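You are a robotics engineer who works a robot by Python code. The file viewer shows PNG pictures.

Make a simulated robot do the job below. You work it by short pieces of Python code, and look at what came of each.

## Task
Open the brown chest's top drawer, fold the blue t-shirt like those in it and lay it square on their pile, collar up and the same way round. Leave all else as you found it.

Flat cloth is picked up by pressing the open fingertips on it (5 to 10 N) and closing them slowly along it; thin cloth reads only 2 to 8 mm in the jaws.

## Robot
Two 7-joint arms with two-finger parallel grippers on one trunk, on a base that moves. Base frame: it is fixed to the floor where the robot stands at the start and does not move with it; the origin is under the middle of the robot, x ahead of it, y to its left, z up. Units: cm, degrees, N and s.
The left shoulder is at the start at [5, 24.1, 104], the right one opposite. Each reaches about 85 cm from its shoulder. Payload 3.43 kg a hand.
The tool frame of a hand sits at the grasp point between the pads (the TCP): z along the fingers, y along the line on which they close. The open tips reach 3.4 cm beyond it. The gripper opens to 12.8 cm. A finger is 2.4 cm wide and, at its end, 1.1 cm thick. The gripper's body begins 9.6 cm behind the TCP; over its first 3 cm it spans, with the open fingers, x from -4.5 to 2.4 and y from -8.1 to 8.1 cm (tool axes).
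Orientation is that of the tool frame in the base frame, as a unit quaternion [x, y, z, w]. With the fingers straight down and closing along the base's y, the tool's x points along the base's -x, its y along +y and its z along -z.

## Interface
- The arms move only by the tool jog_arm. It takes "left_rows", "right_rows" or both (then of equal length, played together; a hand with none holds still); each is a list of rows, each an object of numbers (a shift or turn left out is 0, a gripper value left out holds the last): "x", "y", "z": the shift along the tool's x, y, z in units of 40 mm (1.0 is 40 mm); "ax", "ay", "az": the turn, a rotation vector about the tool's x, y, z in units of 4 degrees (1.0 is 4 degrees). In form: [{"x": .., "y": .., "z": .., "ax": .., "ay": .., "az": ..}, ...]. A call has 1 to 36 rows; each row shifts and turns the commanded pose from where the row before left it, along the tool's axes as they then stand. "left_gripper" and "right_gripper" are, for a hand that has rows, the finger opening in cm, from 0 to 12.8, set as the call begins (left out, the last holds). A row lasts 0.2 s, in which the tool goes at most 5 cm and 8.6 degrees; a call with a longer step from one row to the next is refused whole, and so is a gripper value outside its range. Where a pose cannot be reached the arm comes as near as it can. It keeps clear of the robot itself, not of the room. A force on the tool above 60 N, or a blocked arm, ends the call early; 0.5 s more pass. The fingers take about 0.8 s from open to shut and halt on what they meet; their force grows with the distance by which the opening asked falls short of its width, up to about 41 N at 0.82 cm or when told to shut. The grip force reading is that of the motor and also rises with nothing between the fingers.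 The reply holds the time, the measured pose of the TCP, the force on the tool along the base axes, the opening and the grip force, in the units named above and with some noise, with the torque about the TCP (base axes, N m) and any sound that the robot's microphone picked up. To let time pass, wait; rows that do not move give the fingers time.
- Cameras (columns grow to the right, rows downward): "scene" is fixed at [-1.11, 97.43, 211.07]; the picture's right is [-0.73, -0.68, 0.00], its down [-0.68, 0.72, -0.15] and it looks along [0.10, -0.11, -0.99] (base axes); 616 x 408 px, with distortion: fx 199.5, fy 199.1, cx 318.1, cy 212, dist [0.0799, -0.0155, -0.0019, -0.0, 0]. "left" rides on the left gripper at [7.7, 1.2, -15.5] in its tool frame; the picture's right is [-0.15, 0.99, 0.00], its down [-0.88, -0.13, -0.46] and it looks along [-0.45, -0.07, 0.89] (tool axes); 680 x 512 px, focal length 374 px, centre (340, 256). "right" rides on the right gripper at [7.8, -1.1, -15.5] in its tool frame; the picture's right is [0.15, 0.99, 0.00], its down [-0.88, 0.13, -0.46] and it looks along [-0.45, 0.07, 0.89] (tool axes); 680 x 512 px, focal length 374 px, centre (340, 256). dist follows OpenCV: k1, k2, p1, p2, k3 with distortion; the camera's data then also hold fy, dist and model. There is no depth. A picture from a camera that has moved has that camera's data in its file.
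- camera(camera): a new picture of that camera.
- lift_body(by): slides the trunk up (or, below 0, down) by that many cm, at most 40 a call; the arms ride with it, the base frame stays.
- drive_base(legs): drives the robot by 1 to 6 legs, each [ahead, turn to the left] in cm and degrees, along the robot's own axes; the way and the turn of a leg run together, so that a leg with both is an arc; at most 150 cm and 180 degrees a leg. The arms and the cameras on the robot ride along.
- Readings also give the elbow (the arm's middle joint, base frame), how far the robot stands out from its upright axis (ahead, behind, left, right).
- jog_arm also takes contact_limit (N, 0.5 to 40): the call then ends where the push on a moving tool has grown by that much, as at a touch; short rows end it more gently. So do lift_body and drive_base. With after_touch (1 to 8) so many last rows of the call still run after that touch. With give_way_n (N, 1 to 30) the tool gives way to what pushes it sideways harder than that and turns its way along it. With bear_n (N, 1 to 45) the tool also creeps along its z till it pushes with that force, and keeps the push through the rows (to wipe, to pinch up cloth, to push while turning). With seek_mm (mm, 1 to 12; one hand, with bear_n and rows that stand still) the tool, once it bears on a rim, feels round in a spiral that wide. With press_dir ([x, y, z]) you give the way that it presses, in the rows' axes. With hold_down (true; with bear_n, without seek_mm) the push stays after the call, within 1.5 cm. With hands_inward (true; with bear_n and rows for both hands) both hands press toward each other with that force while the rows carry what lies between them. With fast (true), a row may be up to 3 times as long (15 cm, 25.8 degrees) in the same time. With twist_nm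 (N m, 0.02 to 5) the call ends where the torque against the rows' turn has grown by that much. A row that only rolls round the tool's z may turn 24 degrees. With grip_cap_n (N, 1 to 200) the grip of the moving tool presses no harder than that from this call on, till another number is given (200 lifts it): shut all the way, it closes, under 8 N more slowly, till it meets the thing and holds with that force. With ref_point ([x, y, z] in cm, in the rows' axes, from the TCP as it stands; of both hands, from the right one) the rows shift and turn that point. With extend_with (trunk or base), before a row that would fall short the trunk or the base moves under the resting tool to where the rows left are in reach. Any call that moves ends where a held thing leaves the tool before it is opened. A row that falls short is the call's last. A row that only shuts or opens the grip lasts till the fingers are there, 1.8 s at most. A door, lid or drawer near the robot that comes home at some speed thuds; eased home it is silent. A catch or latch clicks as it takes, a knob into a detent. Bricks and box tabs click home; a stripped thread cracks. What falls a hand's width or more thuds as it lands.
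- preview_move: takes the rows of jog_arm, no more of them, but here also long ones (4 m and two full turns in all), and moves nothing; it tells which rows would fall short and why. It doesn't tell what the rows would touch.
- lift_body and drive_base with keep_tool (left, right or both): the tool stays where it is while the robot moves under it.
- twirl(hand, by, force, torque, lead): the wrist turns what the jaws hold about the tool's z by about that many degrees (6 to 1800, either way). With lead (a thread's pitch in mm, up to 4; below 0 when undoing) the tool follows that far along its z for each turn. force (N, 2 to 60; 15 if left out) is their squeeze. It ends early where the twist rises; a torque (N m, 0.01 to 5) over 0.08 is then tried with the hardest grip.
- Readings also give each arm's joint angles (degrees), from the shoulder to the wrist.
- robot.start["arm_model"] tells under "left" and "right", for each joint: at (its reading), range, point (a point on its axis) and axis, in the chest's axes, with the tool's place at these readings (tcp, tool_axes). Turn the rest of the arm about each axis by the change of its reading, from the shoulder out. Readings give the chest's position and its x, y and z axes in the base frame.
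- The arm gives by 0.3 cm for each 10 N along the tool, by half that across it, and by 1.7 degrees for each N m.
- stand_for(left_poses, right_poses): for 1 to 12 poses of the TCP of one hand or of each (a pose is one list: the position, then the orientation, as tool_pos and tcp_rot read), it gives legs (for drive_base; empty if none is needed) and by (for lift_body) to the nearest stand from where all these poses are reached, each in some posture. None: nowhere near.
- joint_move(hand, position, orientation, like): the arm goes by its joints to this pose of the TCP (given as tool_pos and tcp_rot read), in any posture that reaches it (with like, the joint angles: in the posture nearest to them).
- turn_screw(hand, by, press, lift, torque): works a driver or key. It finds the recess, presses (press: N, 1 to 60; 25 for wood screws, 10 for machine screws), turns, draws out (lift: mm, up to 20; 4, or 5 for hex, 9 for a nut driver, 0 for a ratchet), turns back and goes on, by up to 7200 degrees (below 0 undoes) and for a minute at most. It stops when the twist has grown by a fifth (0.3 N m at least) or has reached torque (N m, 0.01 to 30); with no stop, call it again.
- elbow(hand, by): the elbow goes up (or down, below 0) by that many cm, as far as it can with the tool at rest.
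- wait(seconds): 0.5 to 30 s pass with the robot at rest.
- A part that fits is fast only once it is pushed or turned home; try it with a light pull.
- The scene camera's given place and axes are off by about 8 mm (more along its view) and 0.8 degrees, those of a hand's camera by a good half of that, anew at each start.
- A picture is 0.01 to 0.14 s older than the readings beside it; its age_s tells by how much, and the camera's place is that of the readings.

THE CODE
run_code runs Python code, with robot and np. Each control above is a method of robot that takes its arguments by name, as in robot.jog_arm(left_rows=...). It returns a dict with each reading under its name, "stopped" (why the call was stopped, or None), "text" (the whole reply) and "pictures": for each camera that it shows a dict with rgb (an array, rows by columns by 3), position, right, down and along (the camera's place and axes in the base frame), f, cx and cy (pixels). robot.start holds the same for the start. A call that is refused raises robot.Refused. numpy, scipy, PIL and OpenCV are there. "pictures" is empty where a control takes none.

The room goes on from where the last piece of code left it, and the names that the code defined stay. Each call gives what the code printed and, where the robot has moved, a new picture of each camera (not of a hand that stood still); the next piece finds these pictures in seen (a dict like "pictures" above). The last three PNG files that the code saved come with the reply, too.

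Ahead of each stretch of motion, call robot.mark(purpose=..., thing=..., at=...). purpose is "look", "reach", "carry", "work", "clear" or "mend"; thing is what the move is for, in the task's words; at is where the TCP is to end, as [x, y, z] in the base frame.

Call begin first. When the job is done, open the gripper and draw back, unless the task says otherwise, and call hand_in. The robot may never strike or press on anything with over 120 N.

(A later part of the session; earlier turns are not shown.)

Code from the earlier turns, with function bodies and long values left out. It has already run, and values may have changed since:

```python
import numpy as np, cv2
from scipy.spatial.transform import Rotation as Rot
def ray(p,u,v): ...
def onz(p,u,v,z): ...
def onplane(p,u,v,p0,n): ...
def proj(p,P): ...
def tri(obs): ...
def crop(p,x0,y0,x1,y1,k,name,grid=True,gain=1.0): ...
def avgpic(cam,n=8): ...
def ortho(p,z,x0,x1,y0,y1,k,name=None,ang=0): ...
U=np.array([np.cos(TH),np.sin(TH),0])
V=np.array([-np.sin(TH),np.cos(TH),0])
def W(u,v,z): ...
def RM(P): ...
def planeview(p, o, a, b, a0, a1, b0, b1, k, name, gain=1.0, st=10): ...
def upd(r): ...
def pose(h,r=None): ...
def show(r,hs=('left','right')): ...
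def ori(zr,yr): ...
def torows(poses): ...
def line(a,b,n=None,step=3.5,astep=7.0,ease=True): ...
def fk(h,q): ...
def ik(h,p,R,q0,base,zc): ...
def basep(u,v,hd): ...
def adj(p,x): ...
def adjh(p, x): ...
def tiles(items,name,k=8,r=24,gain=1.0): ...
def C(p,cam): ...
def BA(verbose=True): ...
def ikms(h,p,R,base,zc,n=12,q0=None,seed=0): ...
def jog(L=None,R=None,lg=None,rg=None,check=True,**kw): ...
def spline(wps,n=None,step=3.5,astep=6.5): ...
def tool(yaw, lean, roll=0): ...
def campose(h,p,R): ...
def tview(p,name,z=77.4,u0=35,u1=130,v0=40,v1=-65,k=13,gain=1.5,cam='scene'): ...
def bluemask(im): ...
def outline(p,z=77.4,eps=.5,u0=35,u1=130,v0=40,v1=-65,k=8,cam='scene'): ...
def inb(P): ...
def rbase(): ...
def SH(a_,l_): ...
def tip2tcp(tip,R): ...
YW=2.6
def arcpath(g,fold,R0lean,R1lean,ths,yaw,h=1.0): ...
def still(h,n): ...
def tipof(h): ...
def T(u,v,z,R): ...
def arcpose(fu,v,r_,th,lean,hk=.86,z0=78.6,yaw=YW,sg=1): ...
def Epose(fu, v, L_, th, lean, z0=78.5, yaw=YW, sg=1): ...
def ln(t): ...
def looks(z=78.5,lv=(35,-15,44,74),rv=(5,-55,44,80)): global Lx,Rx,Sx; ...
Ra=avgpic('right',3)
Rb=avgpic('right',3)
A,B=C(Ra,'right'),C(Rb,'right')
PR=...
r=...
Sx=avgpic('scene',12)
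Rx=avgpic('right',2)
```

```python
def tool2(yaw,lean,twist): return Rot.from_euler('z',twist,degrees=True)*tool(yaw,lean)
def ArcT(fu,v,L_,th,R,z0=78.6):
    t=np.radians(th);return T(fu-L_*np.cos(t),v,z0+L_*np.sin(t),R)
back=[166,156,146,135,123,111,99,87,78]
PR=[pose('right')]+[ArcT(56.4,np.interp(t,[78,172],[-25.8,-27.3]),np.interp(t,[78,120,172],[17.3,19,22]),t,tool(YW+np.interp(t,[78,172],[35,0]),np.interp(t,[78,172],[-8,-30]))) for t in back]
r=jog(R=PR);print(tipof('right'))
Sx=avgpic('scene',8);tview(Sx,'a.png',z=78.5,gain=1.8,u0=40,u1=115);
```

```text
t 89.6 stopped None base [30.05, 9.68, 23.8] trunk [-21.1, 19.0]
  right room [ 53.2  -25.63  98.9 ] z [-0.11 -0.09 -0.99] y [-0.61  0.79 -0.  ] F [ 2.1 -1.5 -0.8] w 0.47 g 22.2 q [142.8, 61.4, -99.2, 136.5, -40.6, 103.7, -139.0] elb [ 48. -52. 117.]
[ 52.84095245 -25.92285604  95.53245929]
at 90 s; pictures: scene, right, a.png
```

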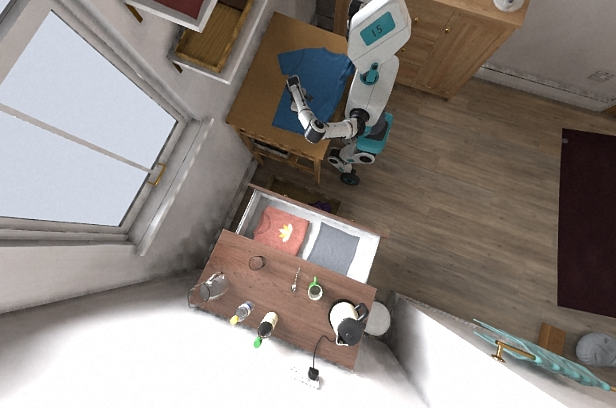

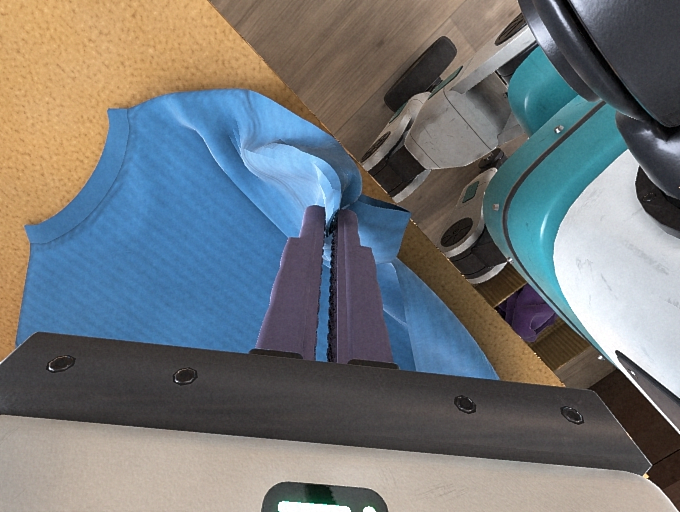

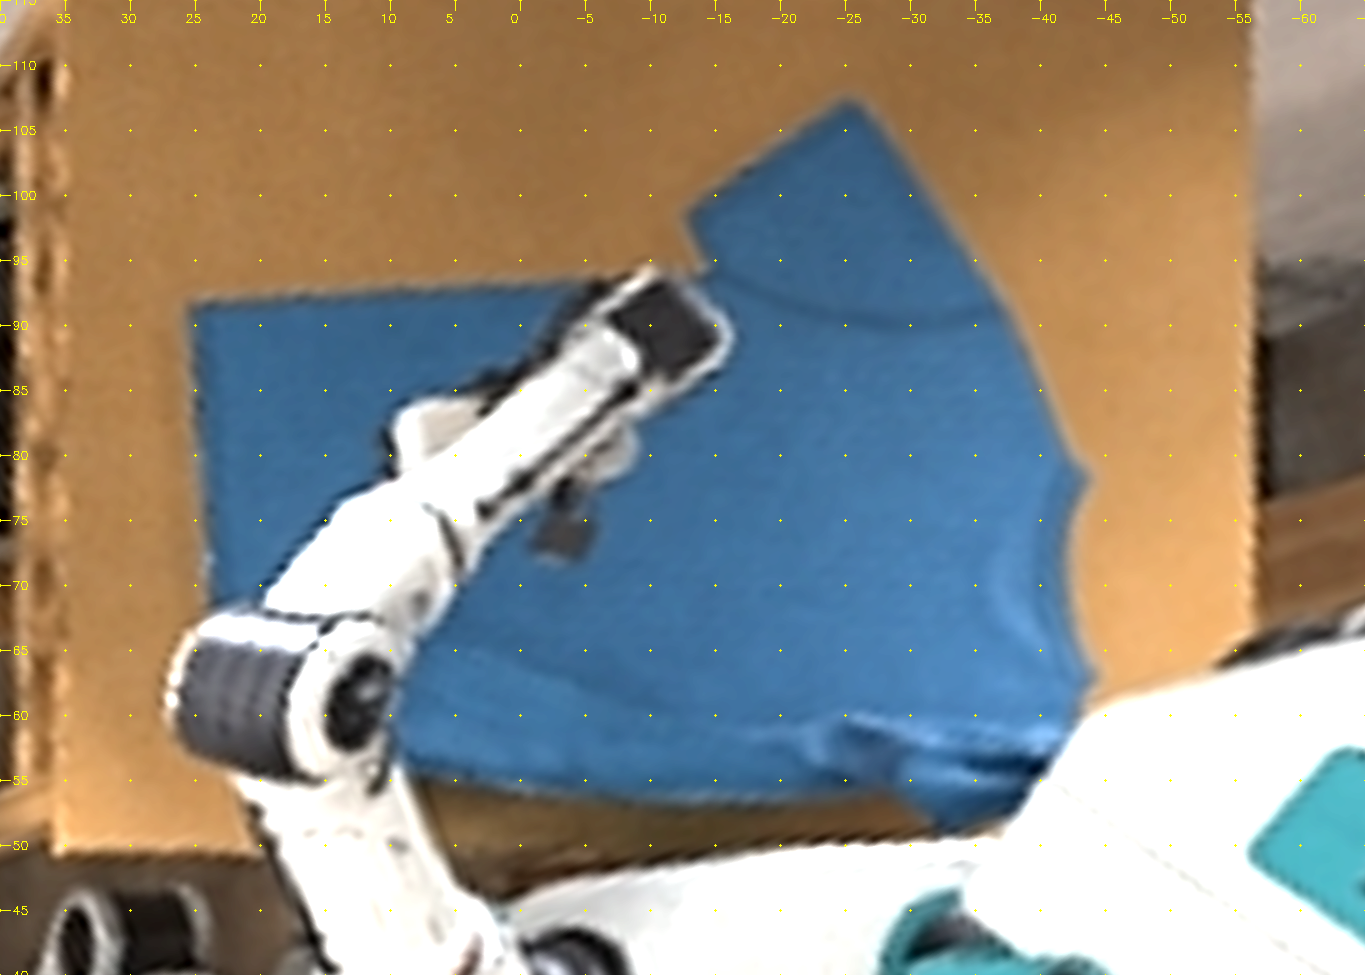

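```python
fwd=[86,97,109,121,133,144,154,163,170,174]
for tw,le in ((75,-15),(65,-15),(55,-15),(55,-5),(45,-15),(45,-5),(35,-15)):
    PR=[pose('right')]+[ArcT(56.4,-25.8,np.interp(t,[78,120,174],[17.4,17.4,16.7]),t,tool(YW,np.interp(t,[78,174],[-7,le]),-np.interp(t,[78,130,174],[35,tw,tw])),z0=78.6) for t in fwd]
    try: t=robot.preview_move(right_rows=torows(PR))['text']
    except Exception as e: t='short '+str(e)
    print(tw,le,t[:150])
    if 'short' not in t: break
print(max(np.degrees((a[1].inv()*b[1]).magnitude()) for a,b in zip(PR[:-1],PR[1:])))
```

```text
75 -15 right hand would fall short: row 4, 5, 6, 7, 8, 9, 10 (row 4: joint 6, 7 at its end (1 is at the shoulder); short by 2.6 cm and 7.0 degrees; another p
65 -15 right hand would fall short: row 4, 5, 6, 7, 8, 10 (row 4: joint 6, 7 at its end (1 is at the shoulder); short by 0.5 cm and 1.0 degrees; another post
55 -15 right hand would fall short: row 5, 6, 7, 8, 10 (row 5: joint 6, 7 at its end (1 is at the shoulder); short by 0.5 cm and 1.0 degrees; another posture
55 -5 right hand would fall short: row 6, 7, 8, 9 (row 6: joint 6, 7 at its end (1 is at the shoulder); short by 1.2 cm and 0.0 degrees; another posture of 
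45 -15 every row is in reach
5.225112529237062
at 90 s; pictures: scene
```

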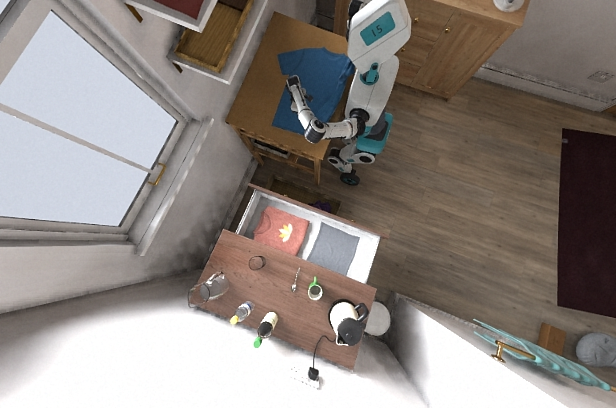

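```python
r=jog(R=PR);print(tipof('right'))
Sx=avgpic('scene',8);tview(Sx,'a.png',z=78.5,gain=1.8,u0=40,u1=115);
Rx=avgpic('right',2)
planeview(C(Rx,'right'),W(0,0,79),V,U,5,-50,50,95,20,'b.png',1.2,st=5);
```

```text
t 92.6 stopped None base [30.04, 9.67, 23.8] trunk [-21.1, 19.0]
  right room [ 73.71 -25.53  83.59] z [-0.26 -0.01 -0.97] y [-0.71  0.68  0.18] F [-1.1 -0.8  0.1] w 0.47 g 21.7 q [74.4, 45.7, -64.6, 98.5, -86.8, 115.0, -172.5] elb [ 60. -46.  99.]
[ 72.83848187 -25.57800146  80.30466594]
at 93 s; pictures: scene, right, a.png, b.png
```

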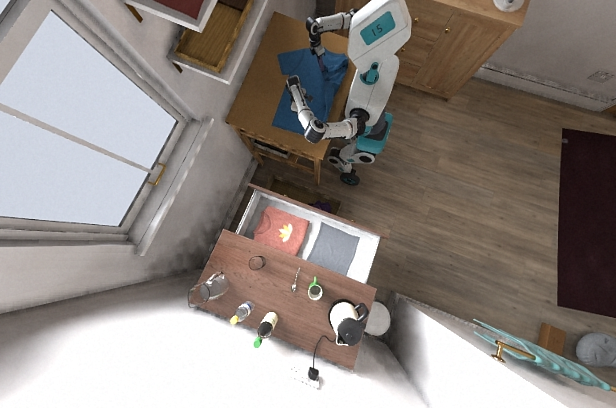

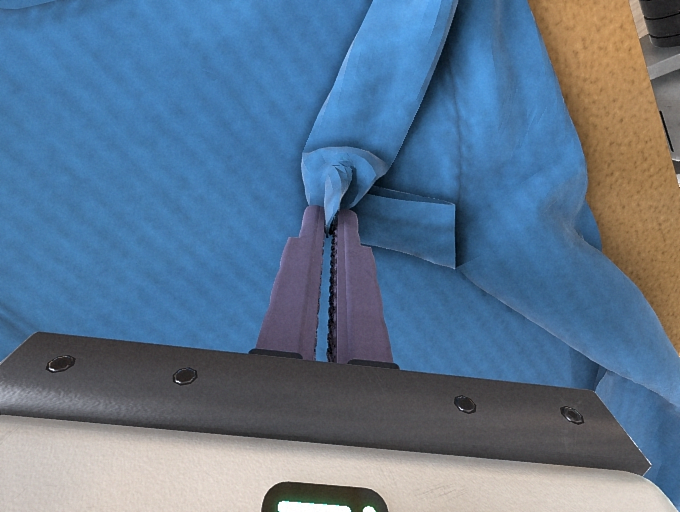

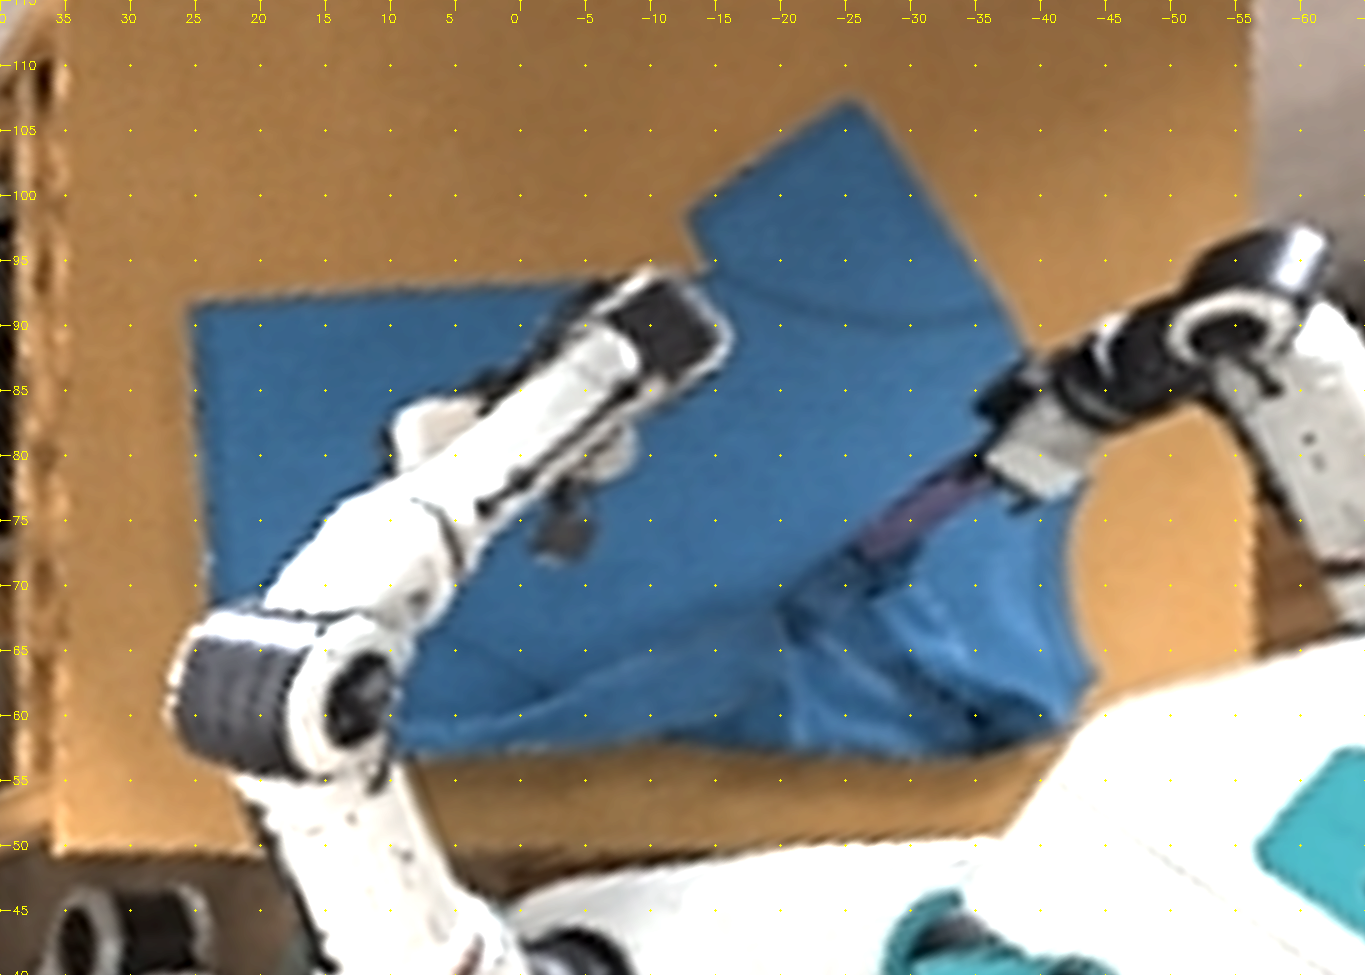

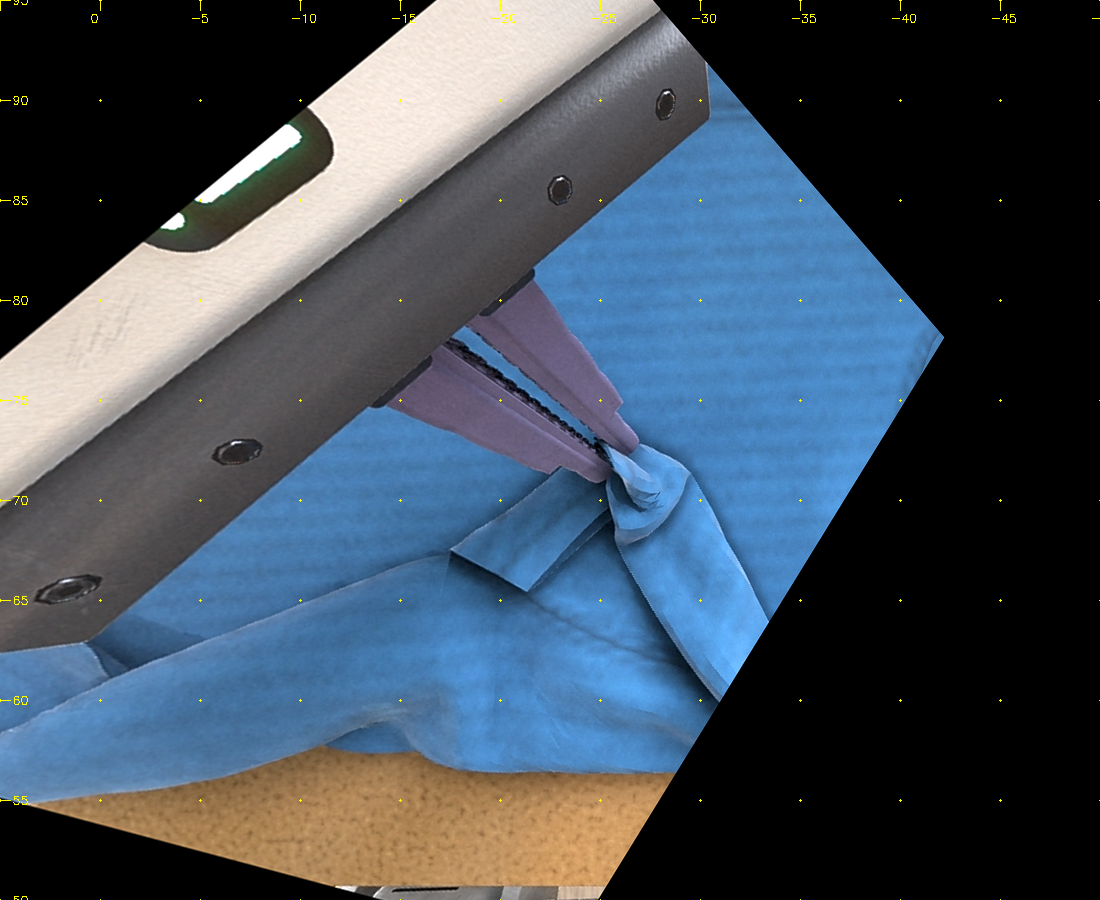

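```python
La=avgpic('left',4)
crop(La,0,0,460,260,3,'a.png',gain=1.4)
planeview(C(La,'left'),W(0,0,79),V,U,32,-12,48,78,25,'b.png',1.4,st=2);
```

```text
at 93 s; pictures: a.png, b.png
```

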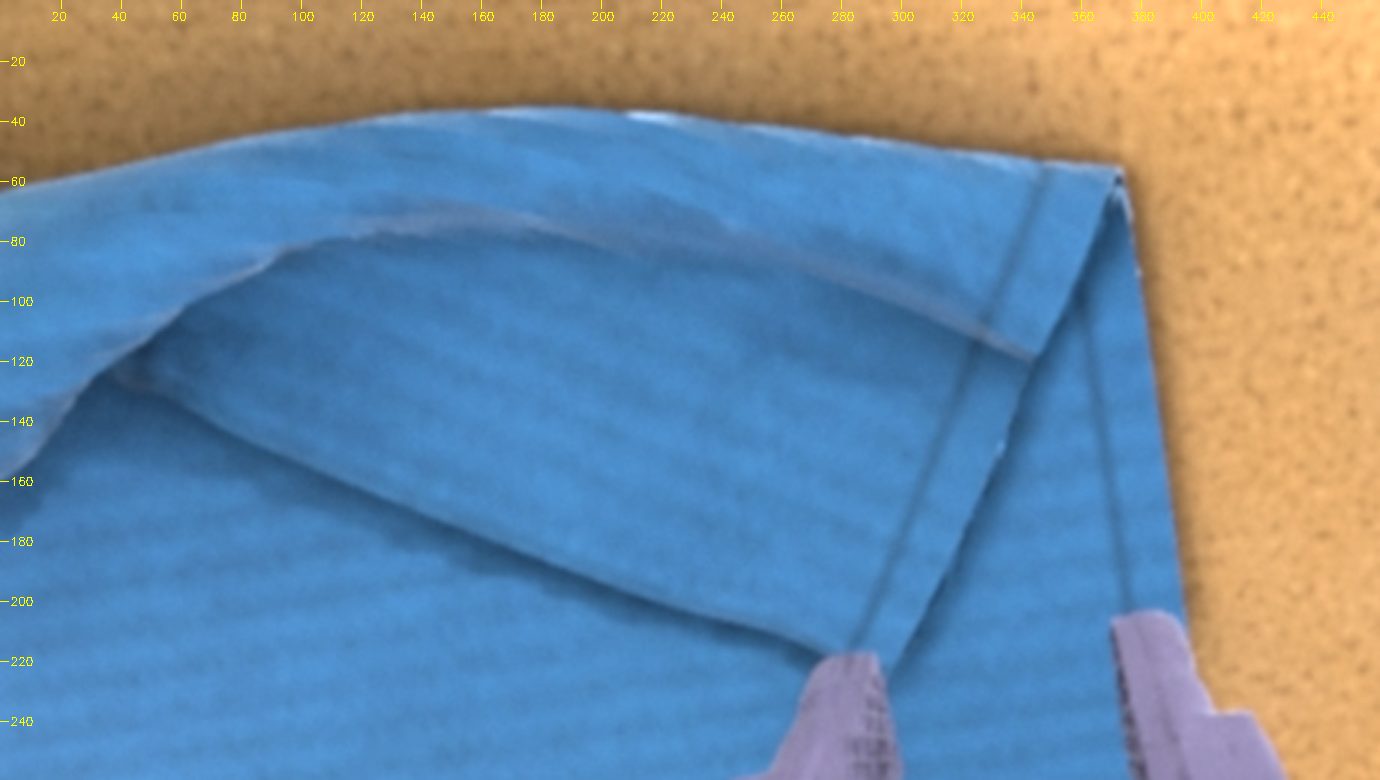

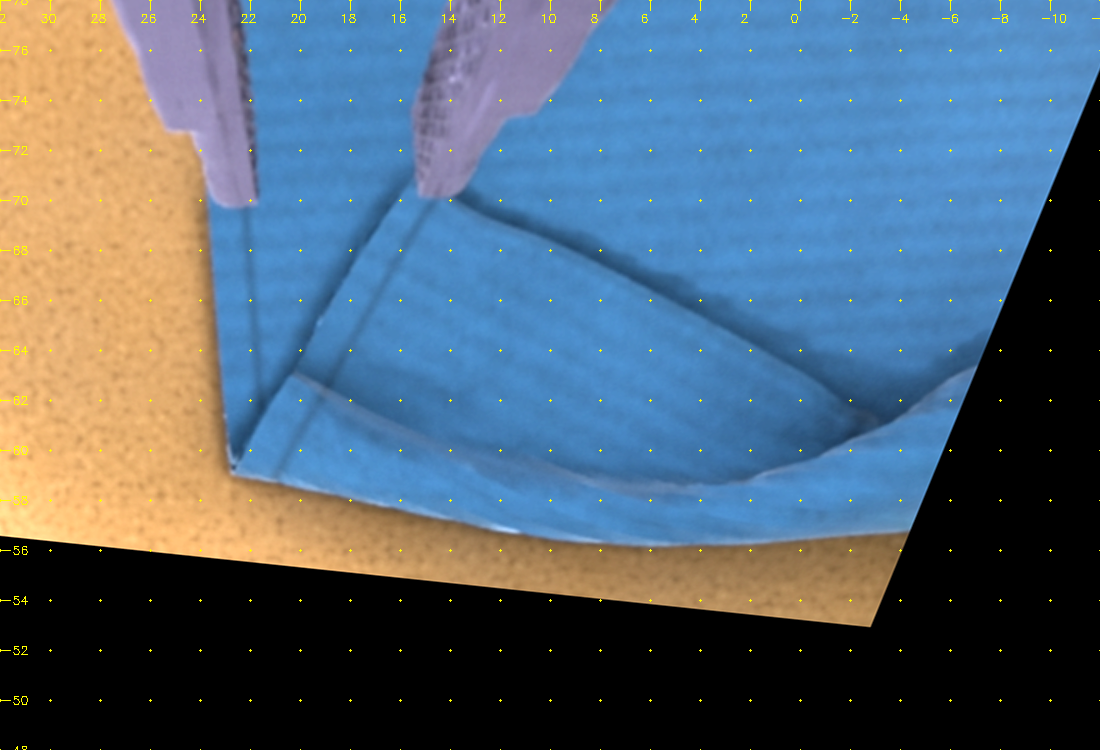

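```python
robot.mark(purpose='mend',thing='blue t-shirt (near hem corner)',at=W(68.8,14.5,82).round(1).tolist())
r=jog(L=line(pose('left'),T(68.8,14.5,82.5,tool(61,0))),lg=4.0,grip_cap_n=200)
Lb=avgpic('left',4)
planeview(C(Lb,'left'),W(0,0,79.2),V,U,28,0,54,80,32,'b.png',1.4,st=2);
```

```text
t 95.0 stopped None base [30.04, 9.67, 23.8] trunk [-21.1, 19.0]
  left room [68.9  14.47 85.89] z [ 0. -0. -1.] y [-0.87  0.48 -0.  ] F [0.7 1.4 0.5] w 3.98 g 0.1 q [-49.3, 144.4, 53.5, 118.8, 115.2, -67.4, 126.9] elb [ 56.  39. 120.]
at 95 s; pictures: scene, left, b.png
```

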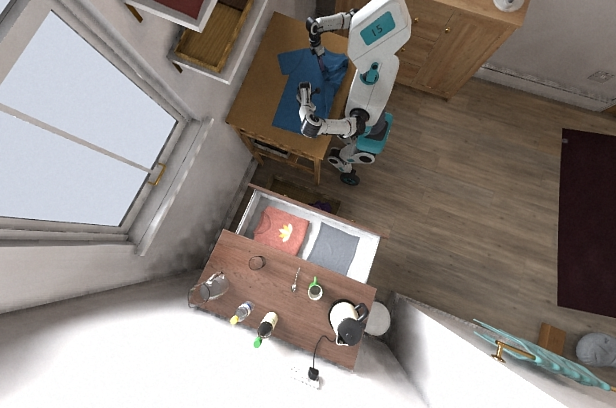

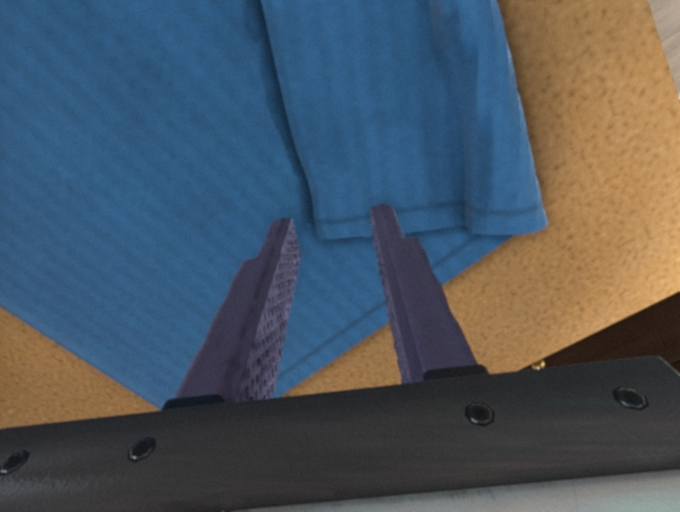

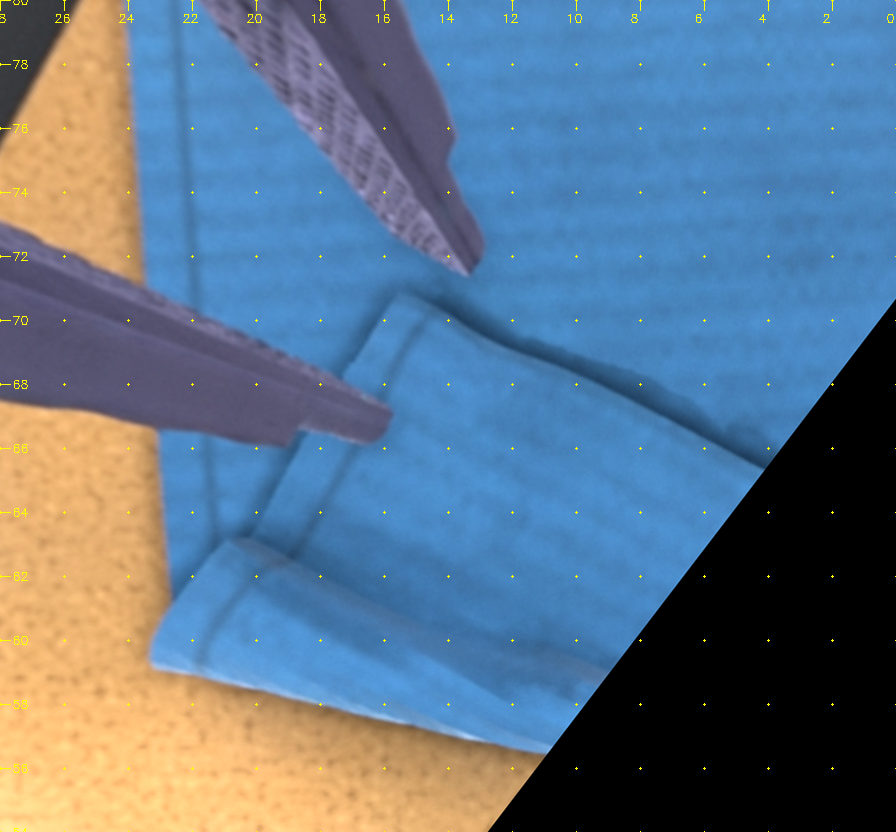

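```python
Rp=tool(61,0)*Rot.from_euler('x',4,degrees=True)
print('inner tip dz',(Rp.apply([0,2.5,0]))[2])
r=jog(L=line(pose('left'),T(69.0,14.6,78.85,Rp),n=3)+[T(69.0,14.6,78.85,Rp)]*2);print(tipof('left'))
```

```text
inner tip dz -0.17439118436031326
t 96.1 stopped None base [30.05, 9.67, 23.8] trunk [-21.1, 19.0]
  left room [68.71 14.71 82.24] z [ 0.07 -0.04 -1.  ] y [-0.87  0.49 -0.08] F [-1.5  0.8  0.8] w 3.98 g 0.0 q [-51.1, 143.1, 49.2, 123.8, 106.0, -59.1, 131.9] elb [ 56.  40. 119.]
[68.93767809 14.58743198 78.84958761]
at 96 s; pictures: scene, left
```

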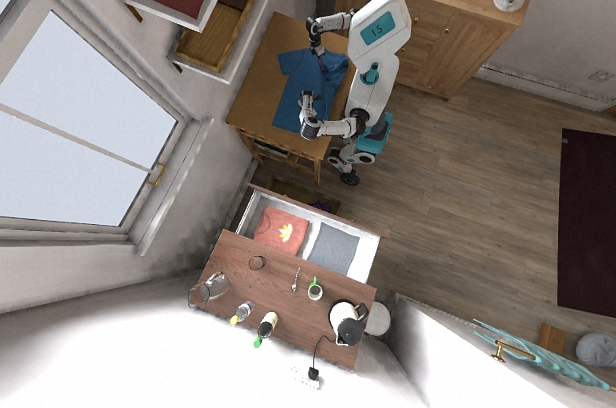

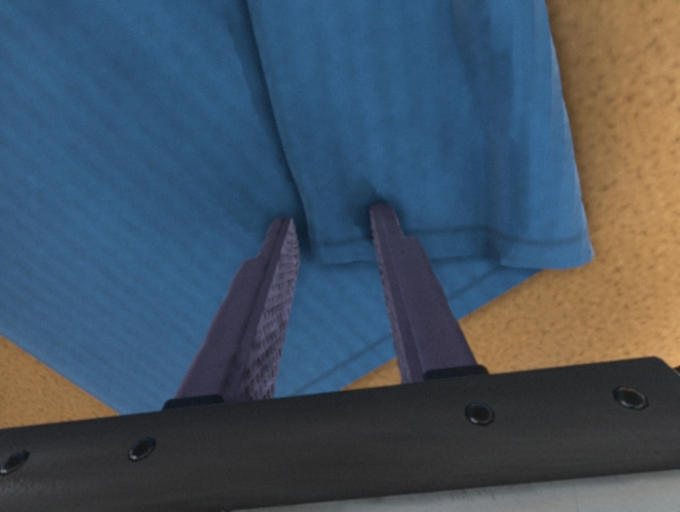

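```python
r=jog(L=still('left',3),bear_n=3,check=False);print(tipof('left'))
r=jog(L=still('left',4),lg=0.0,grip_cap_n=7.5,check=False);print(tipof('left'))
```

```text
t 96.9 stopped None base [30.04, 9.67, 23.8] trunk [-21.1, 19.0]
  left room [68.73 14.72 82.19] z [ 0.07 -0.04 -1.  ] y [-0.87  0.49 -0.08] F [-1.6  1.   1.1] w 3.98 g 0.0 q [-51.2, 143.1, 49.1, 123.8, 105.9, -59.1, 131.9] elb [ 56.  40. 119.]
[68.95069599 14.59295775 78.79958761]
t 100.3 stopped None base [30.04, 9.67, 23.8] trunk [-21.1, 19.0]
  left room [68.77 14.69 82.15] z [ 0.06 -0.03 -1.  ] y [-0.87  0.48 -0.07] F [-1.1  0.2  0.1] w 0.29 g 8.7 q [-51.3, 143.4, 49.1, 123.5, 106.2, -59.1, 131.8] elb [ 56.  40. 119.]
[68.98235371 14.57573136 78.75850937]
at 100 s; pictures: scene, left
```

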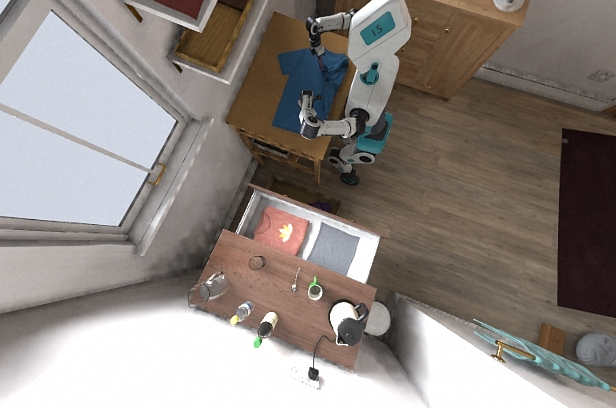

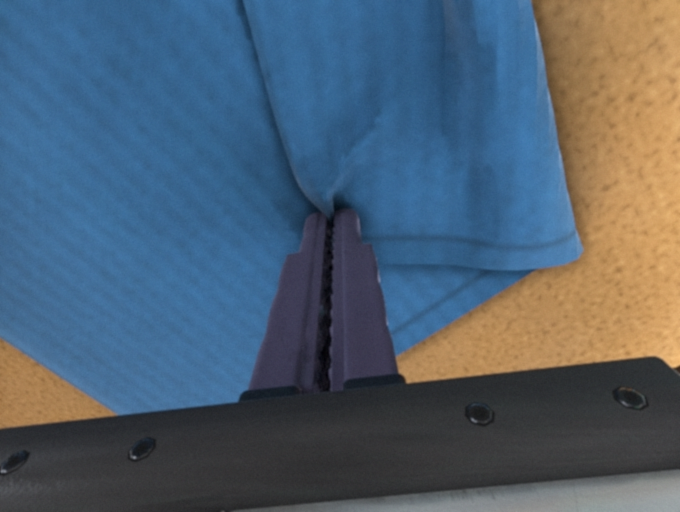

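```python
def tl_(lean,tw): return tool(YW,lean,-tw)
PL=spline([pose('left'),T(67.5,16.5,83,tl_(0,66)),T(63.5,20.5,90,tl_(-3,82)),T(60.3,22.2,92.8,tl_(-6,90))],n=10)
PR=spline([pose('right'),T(72,-25.6,86,tl_(-13,42)),T(66.5,-25.7,94.5,tl_(-9,36)),T(61.3,-25.9,98.7,tl_(-6,30))],n=10)
print(robot.preview_move(left_rows=torows(PL),right_rows=torows(PR))['text'])
r=jog(L=PL,R=PR,lg=0.0,rg=0.0,grip_cap_n=30)
Sx=avgpic('scene',8);tview(Sx,'a.png',z=78.5,gain=1.8,u0=40,u1=115);
```

```text
every row is in reach
t 102.9 stopped None base [30.05, 9.67, 23.8] trunk [-21.1, 19.0]
  left room [60.61 22.22 96.13] z [-0.1  -0.   -0.99] y [-0.99 -0.05  0.1 ] F [-1.7  0.5  0.3] w 0.26 g 23.8 q [-25.8, 126.9, 49.6, 125.4, 131.7, -87.5, 148.0] elb [ 45.  46. 121.]
  right room [ 61.95 -26.13 102.17] z [-0.11 -0.   -0.99] y [-0.54  0.84  0.06] F [ 1.1 -2.  -3. ] w 0.47 g 22.0 q [117.9, 57.9, -77.9, 117.5, -51.5, 115.3, -140.8] elb [ 54. -51. 113.]
at 103 s; pictures: scene, right, left, a.png
```

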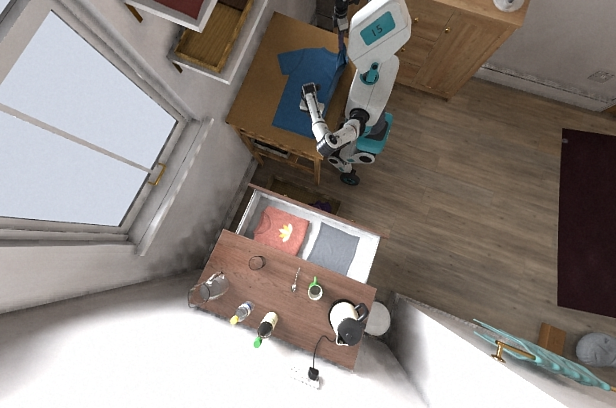

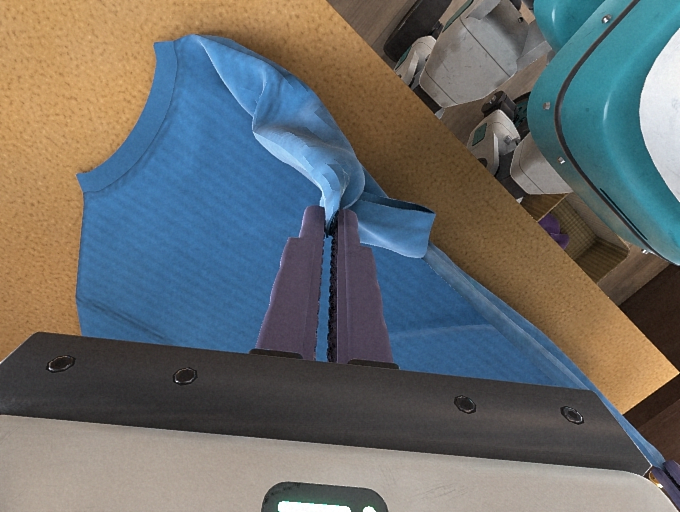

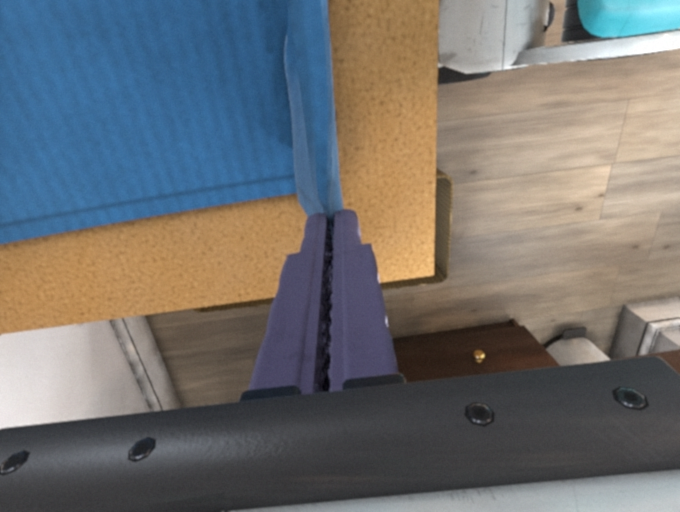

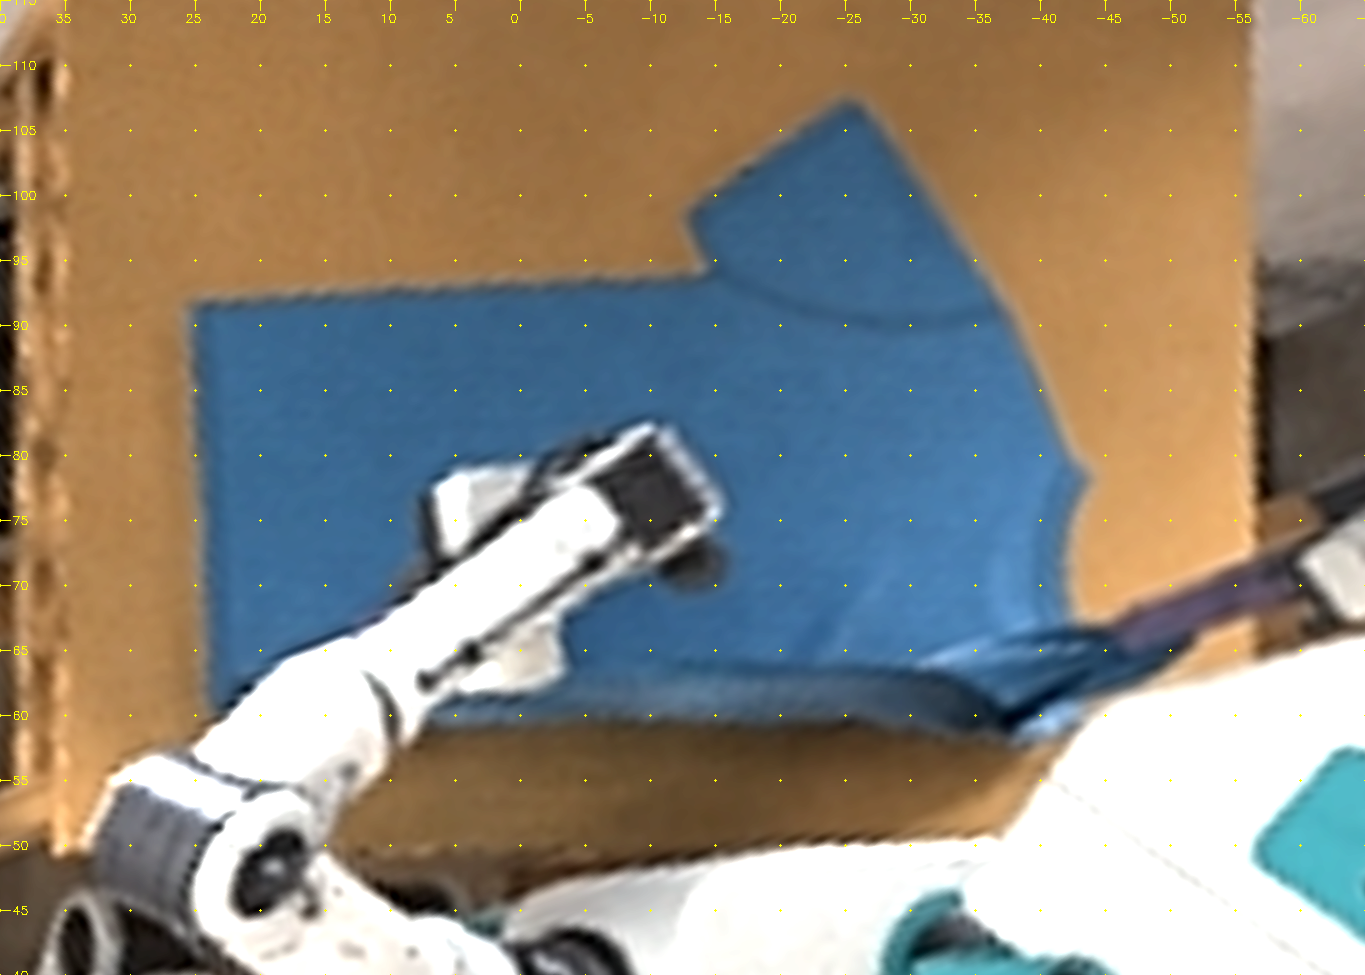

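```python
fwd=[78,91,104,117,130,142,153,162,169,174]
AL=spline([pose('left'),T(54.5,22.0,89.6,tl_(-18,90)),T(51.0,21.8,86.3,tl_(-26,90))],n=6)
AR=spline([pose('right'),T(55.5,-25.9,97.3,tl_(-11,30)),T(50.2,-26.1,94.2,tl_(-15,28))],n=6)
for le in (-35,-28,-20):
    PL=AL+[ArcT(54.2,21.8+.045*(8.3*(1-np.cos(np.radians(t)))-5),8.3,t,tl_(np.interp(t,[67,174],[-26,le]),90),z0=78.6+.2*(t>160)) for t in fwd]
    PR=AR+[ArcT(56.4,np.interp(t,[67,174],[-26.1,-25.5]),np.interp(t,[67,120,174],[17.1,17.2,16.7]),t,tl_(-15,np.interp(t,[67,174],[28,40])),z0=78.5) for t in fwd]
    t=robot.preview_move(left_rows=torows(PL),right_rows=torows(PR))['text'];print(le,t[:200])
    if 'short' not in t: break
r=jog(L=PL,R=PR);print(tipof('left'),tipof('right'))
looks(z=79,rv=(5,-50,48,85),lv=(35,-15,46,78))
```

```text
-35 every row is in reach
t 106.9 stopped None base [30.04, 9.68, 23.8] trunk [-21.1, 19.0]
  left room [64.42 22.36 82.53] z [-0.57 -0.03 -0.82] y [-0.82 -0.03  0.57] F [-3.  -0.4 -0.3] w 0.26 g 23.3 q [-59.6, 142.1, 43.3, 100.0, 136.5, -86.8, 130.5] elb [ 58.  41. 116.]
  right room [ 73.94 -25.54  83.52] z [-0.26 -0.01 -0.97] y [-0.65  0.74  0.16] F [-0.1 -2.6  1.5] w 0.49 g 21.8 q [93.8, 48.2, -91.1, 97.7, -75.9, 101.4, -169.9] elb [ 60. -47. 106.]
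[62.48305332 22.2714267  79.73405347] [ 73.05581219 -25.58576685  80.23667702]
at 107 s; pictures: scene, right, left, a.png, b.png, c.png
```

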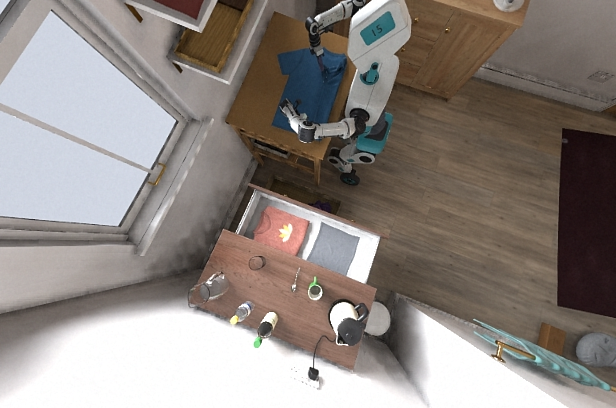

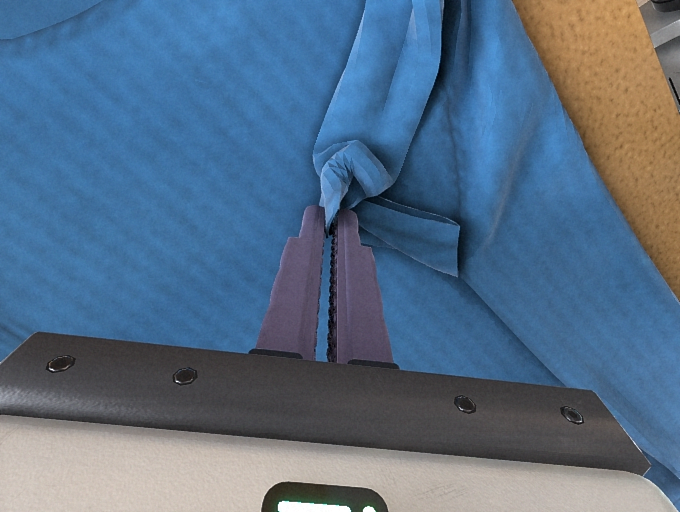

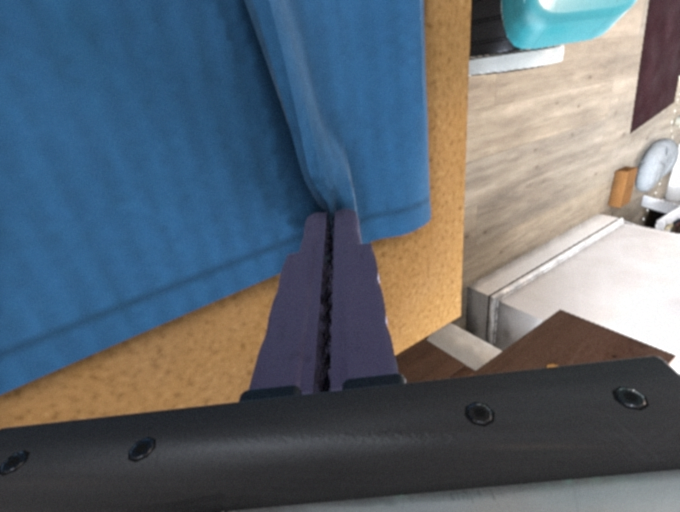

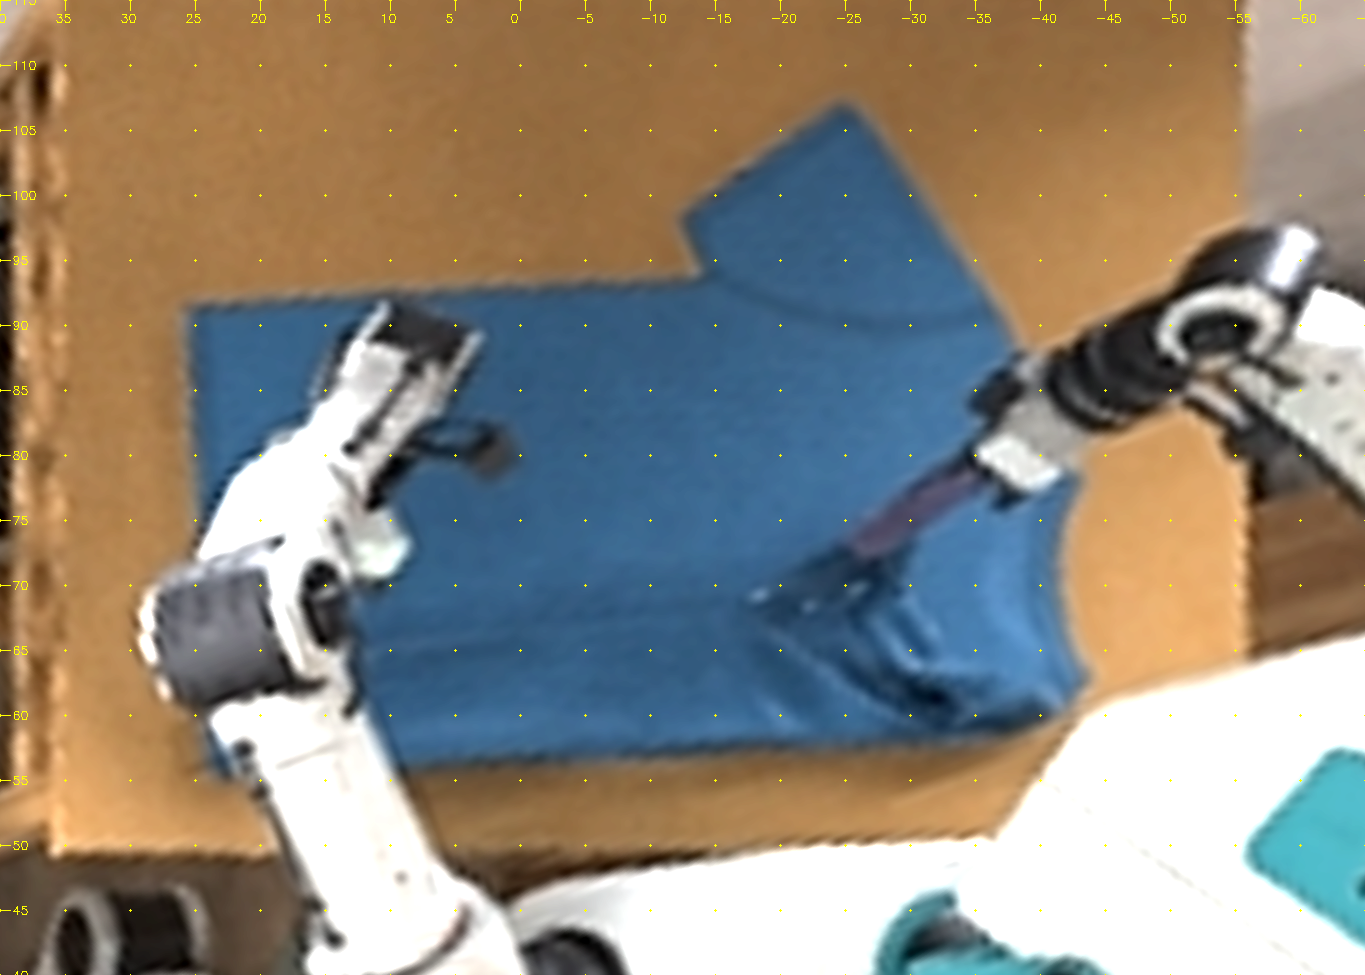

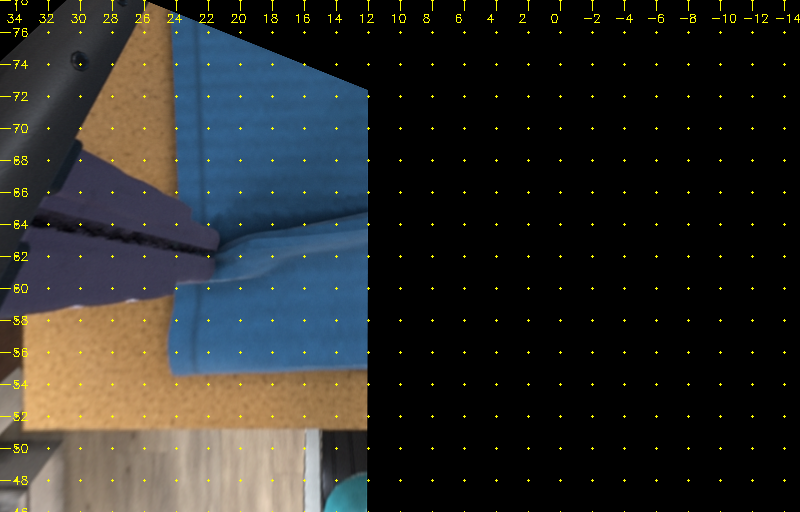

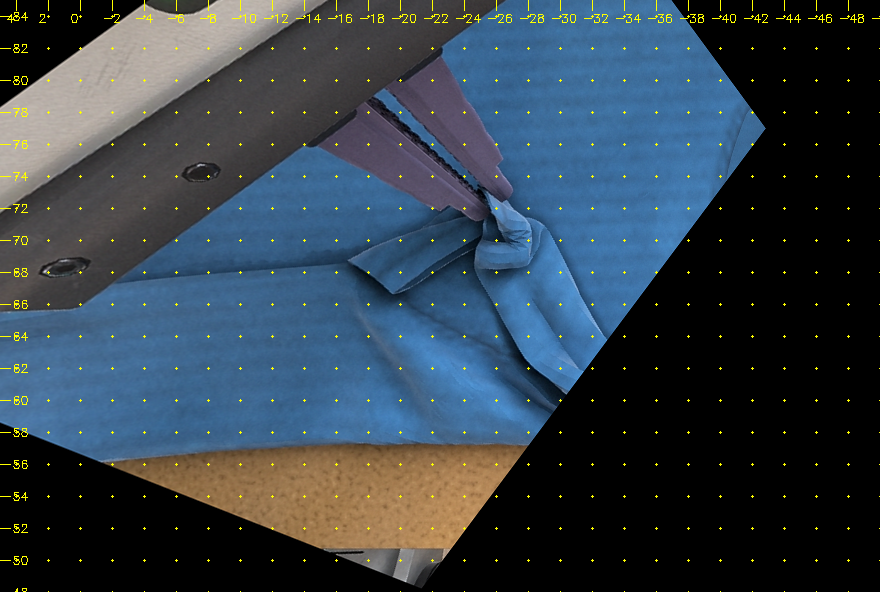

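```python
tl=tipof('left');tr=tipof('right')
PL=still('left',3)+spline([pose('left'),T(tl[0]+1.8,tl[1],tl[2]+1.5,tl_(-30,90)),T(tl[0]+7,tl[1],90,tl_(-8,90))],n=7)[1:]
PR=still('right',3)+spline([pose('right'),T(tr[0]+1.5,tr[1],tr[2]+1.0,tl_(-13,38)),T(tr[0]+1,tr[1],87,tl_(-5,5))],n=7)[1:]
robot.mark(purpose='clear',thing='blue t-shirt (near side folded)',at=PR[-1][0].round(1).tolist())
r=jog(L=PL,R=PR,lg=2.5,rg=3.0,grip_cap_n=200)
looks(z=79,rv=(5,-50,48,85),lv=(35,-15,46,78))
```

```text
t 110.2 stopped None base [30.04, 9.68, 23.8] trunk [-21.1, 19.0]
  left room [69.94 22.37 93.29] z [-0.14 -0.01 -0.99] y [-0.99 -0.04  0.14] F [-1.4 -0.3  0. ] w 2.44 g 0.1 q [-39.6, 137.4, 47.9, 106.4, 129.1, -84.1, 136.9] elb [ 51.  42. 122.]
  right room [ 74.33 -25.56  90.42] z [-0.08 -0.   -1.  ] y [-0.13  0.99  0.01] F [ 0.3 -1.4  0.1] w 2.99 g 0.0 q [103.3, 51.7, -88.8, 104.5, -75.2, 101.9, -131.5] elb [ 58. -49. 109.]
at 110 s; pictures: scene, right, left, a.png, b.png, c.png
```

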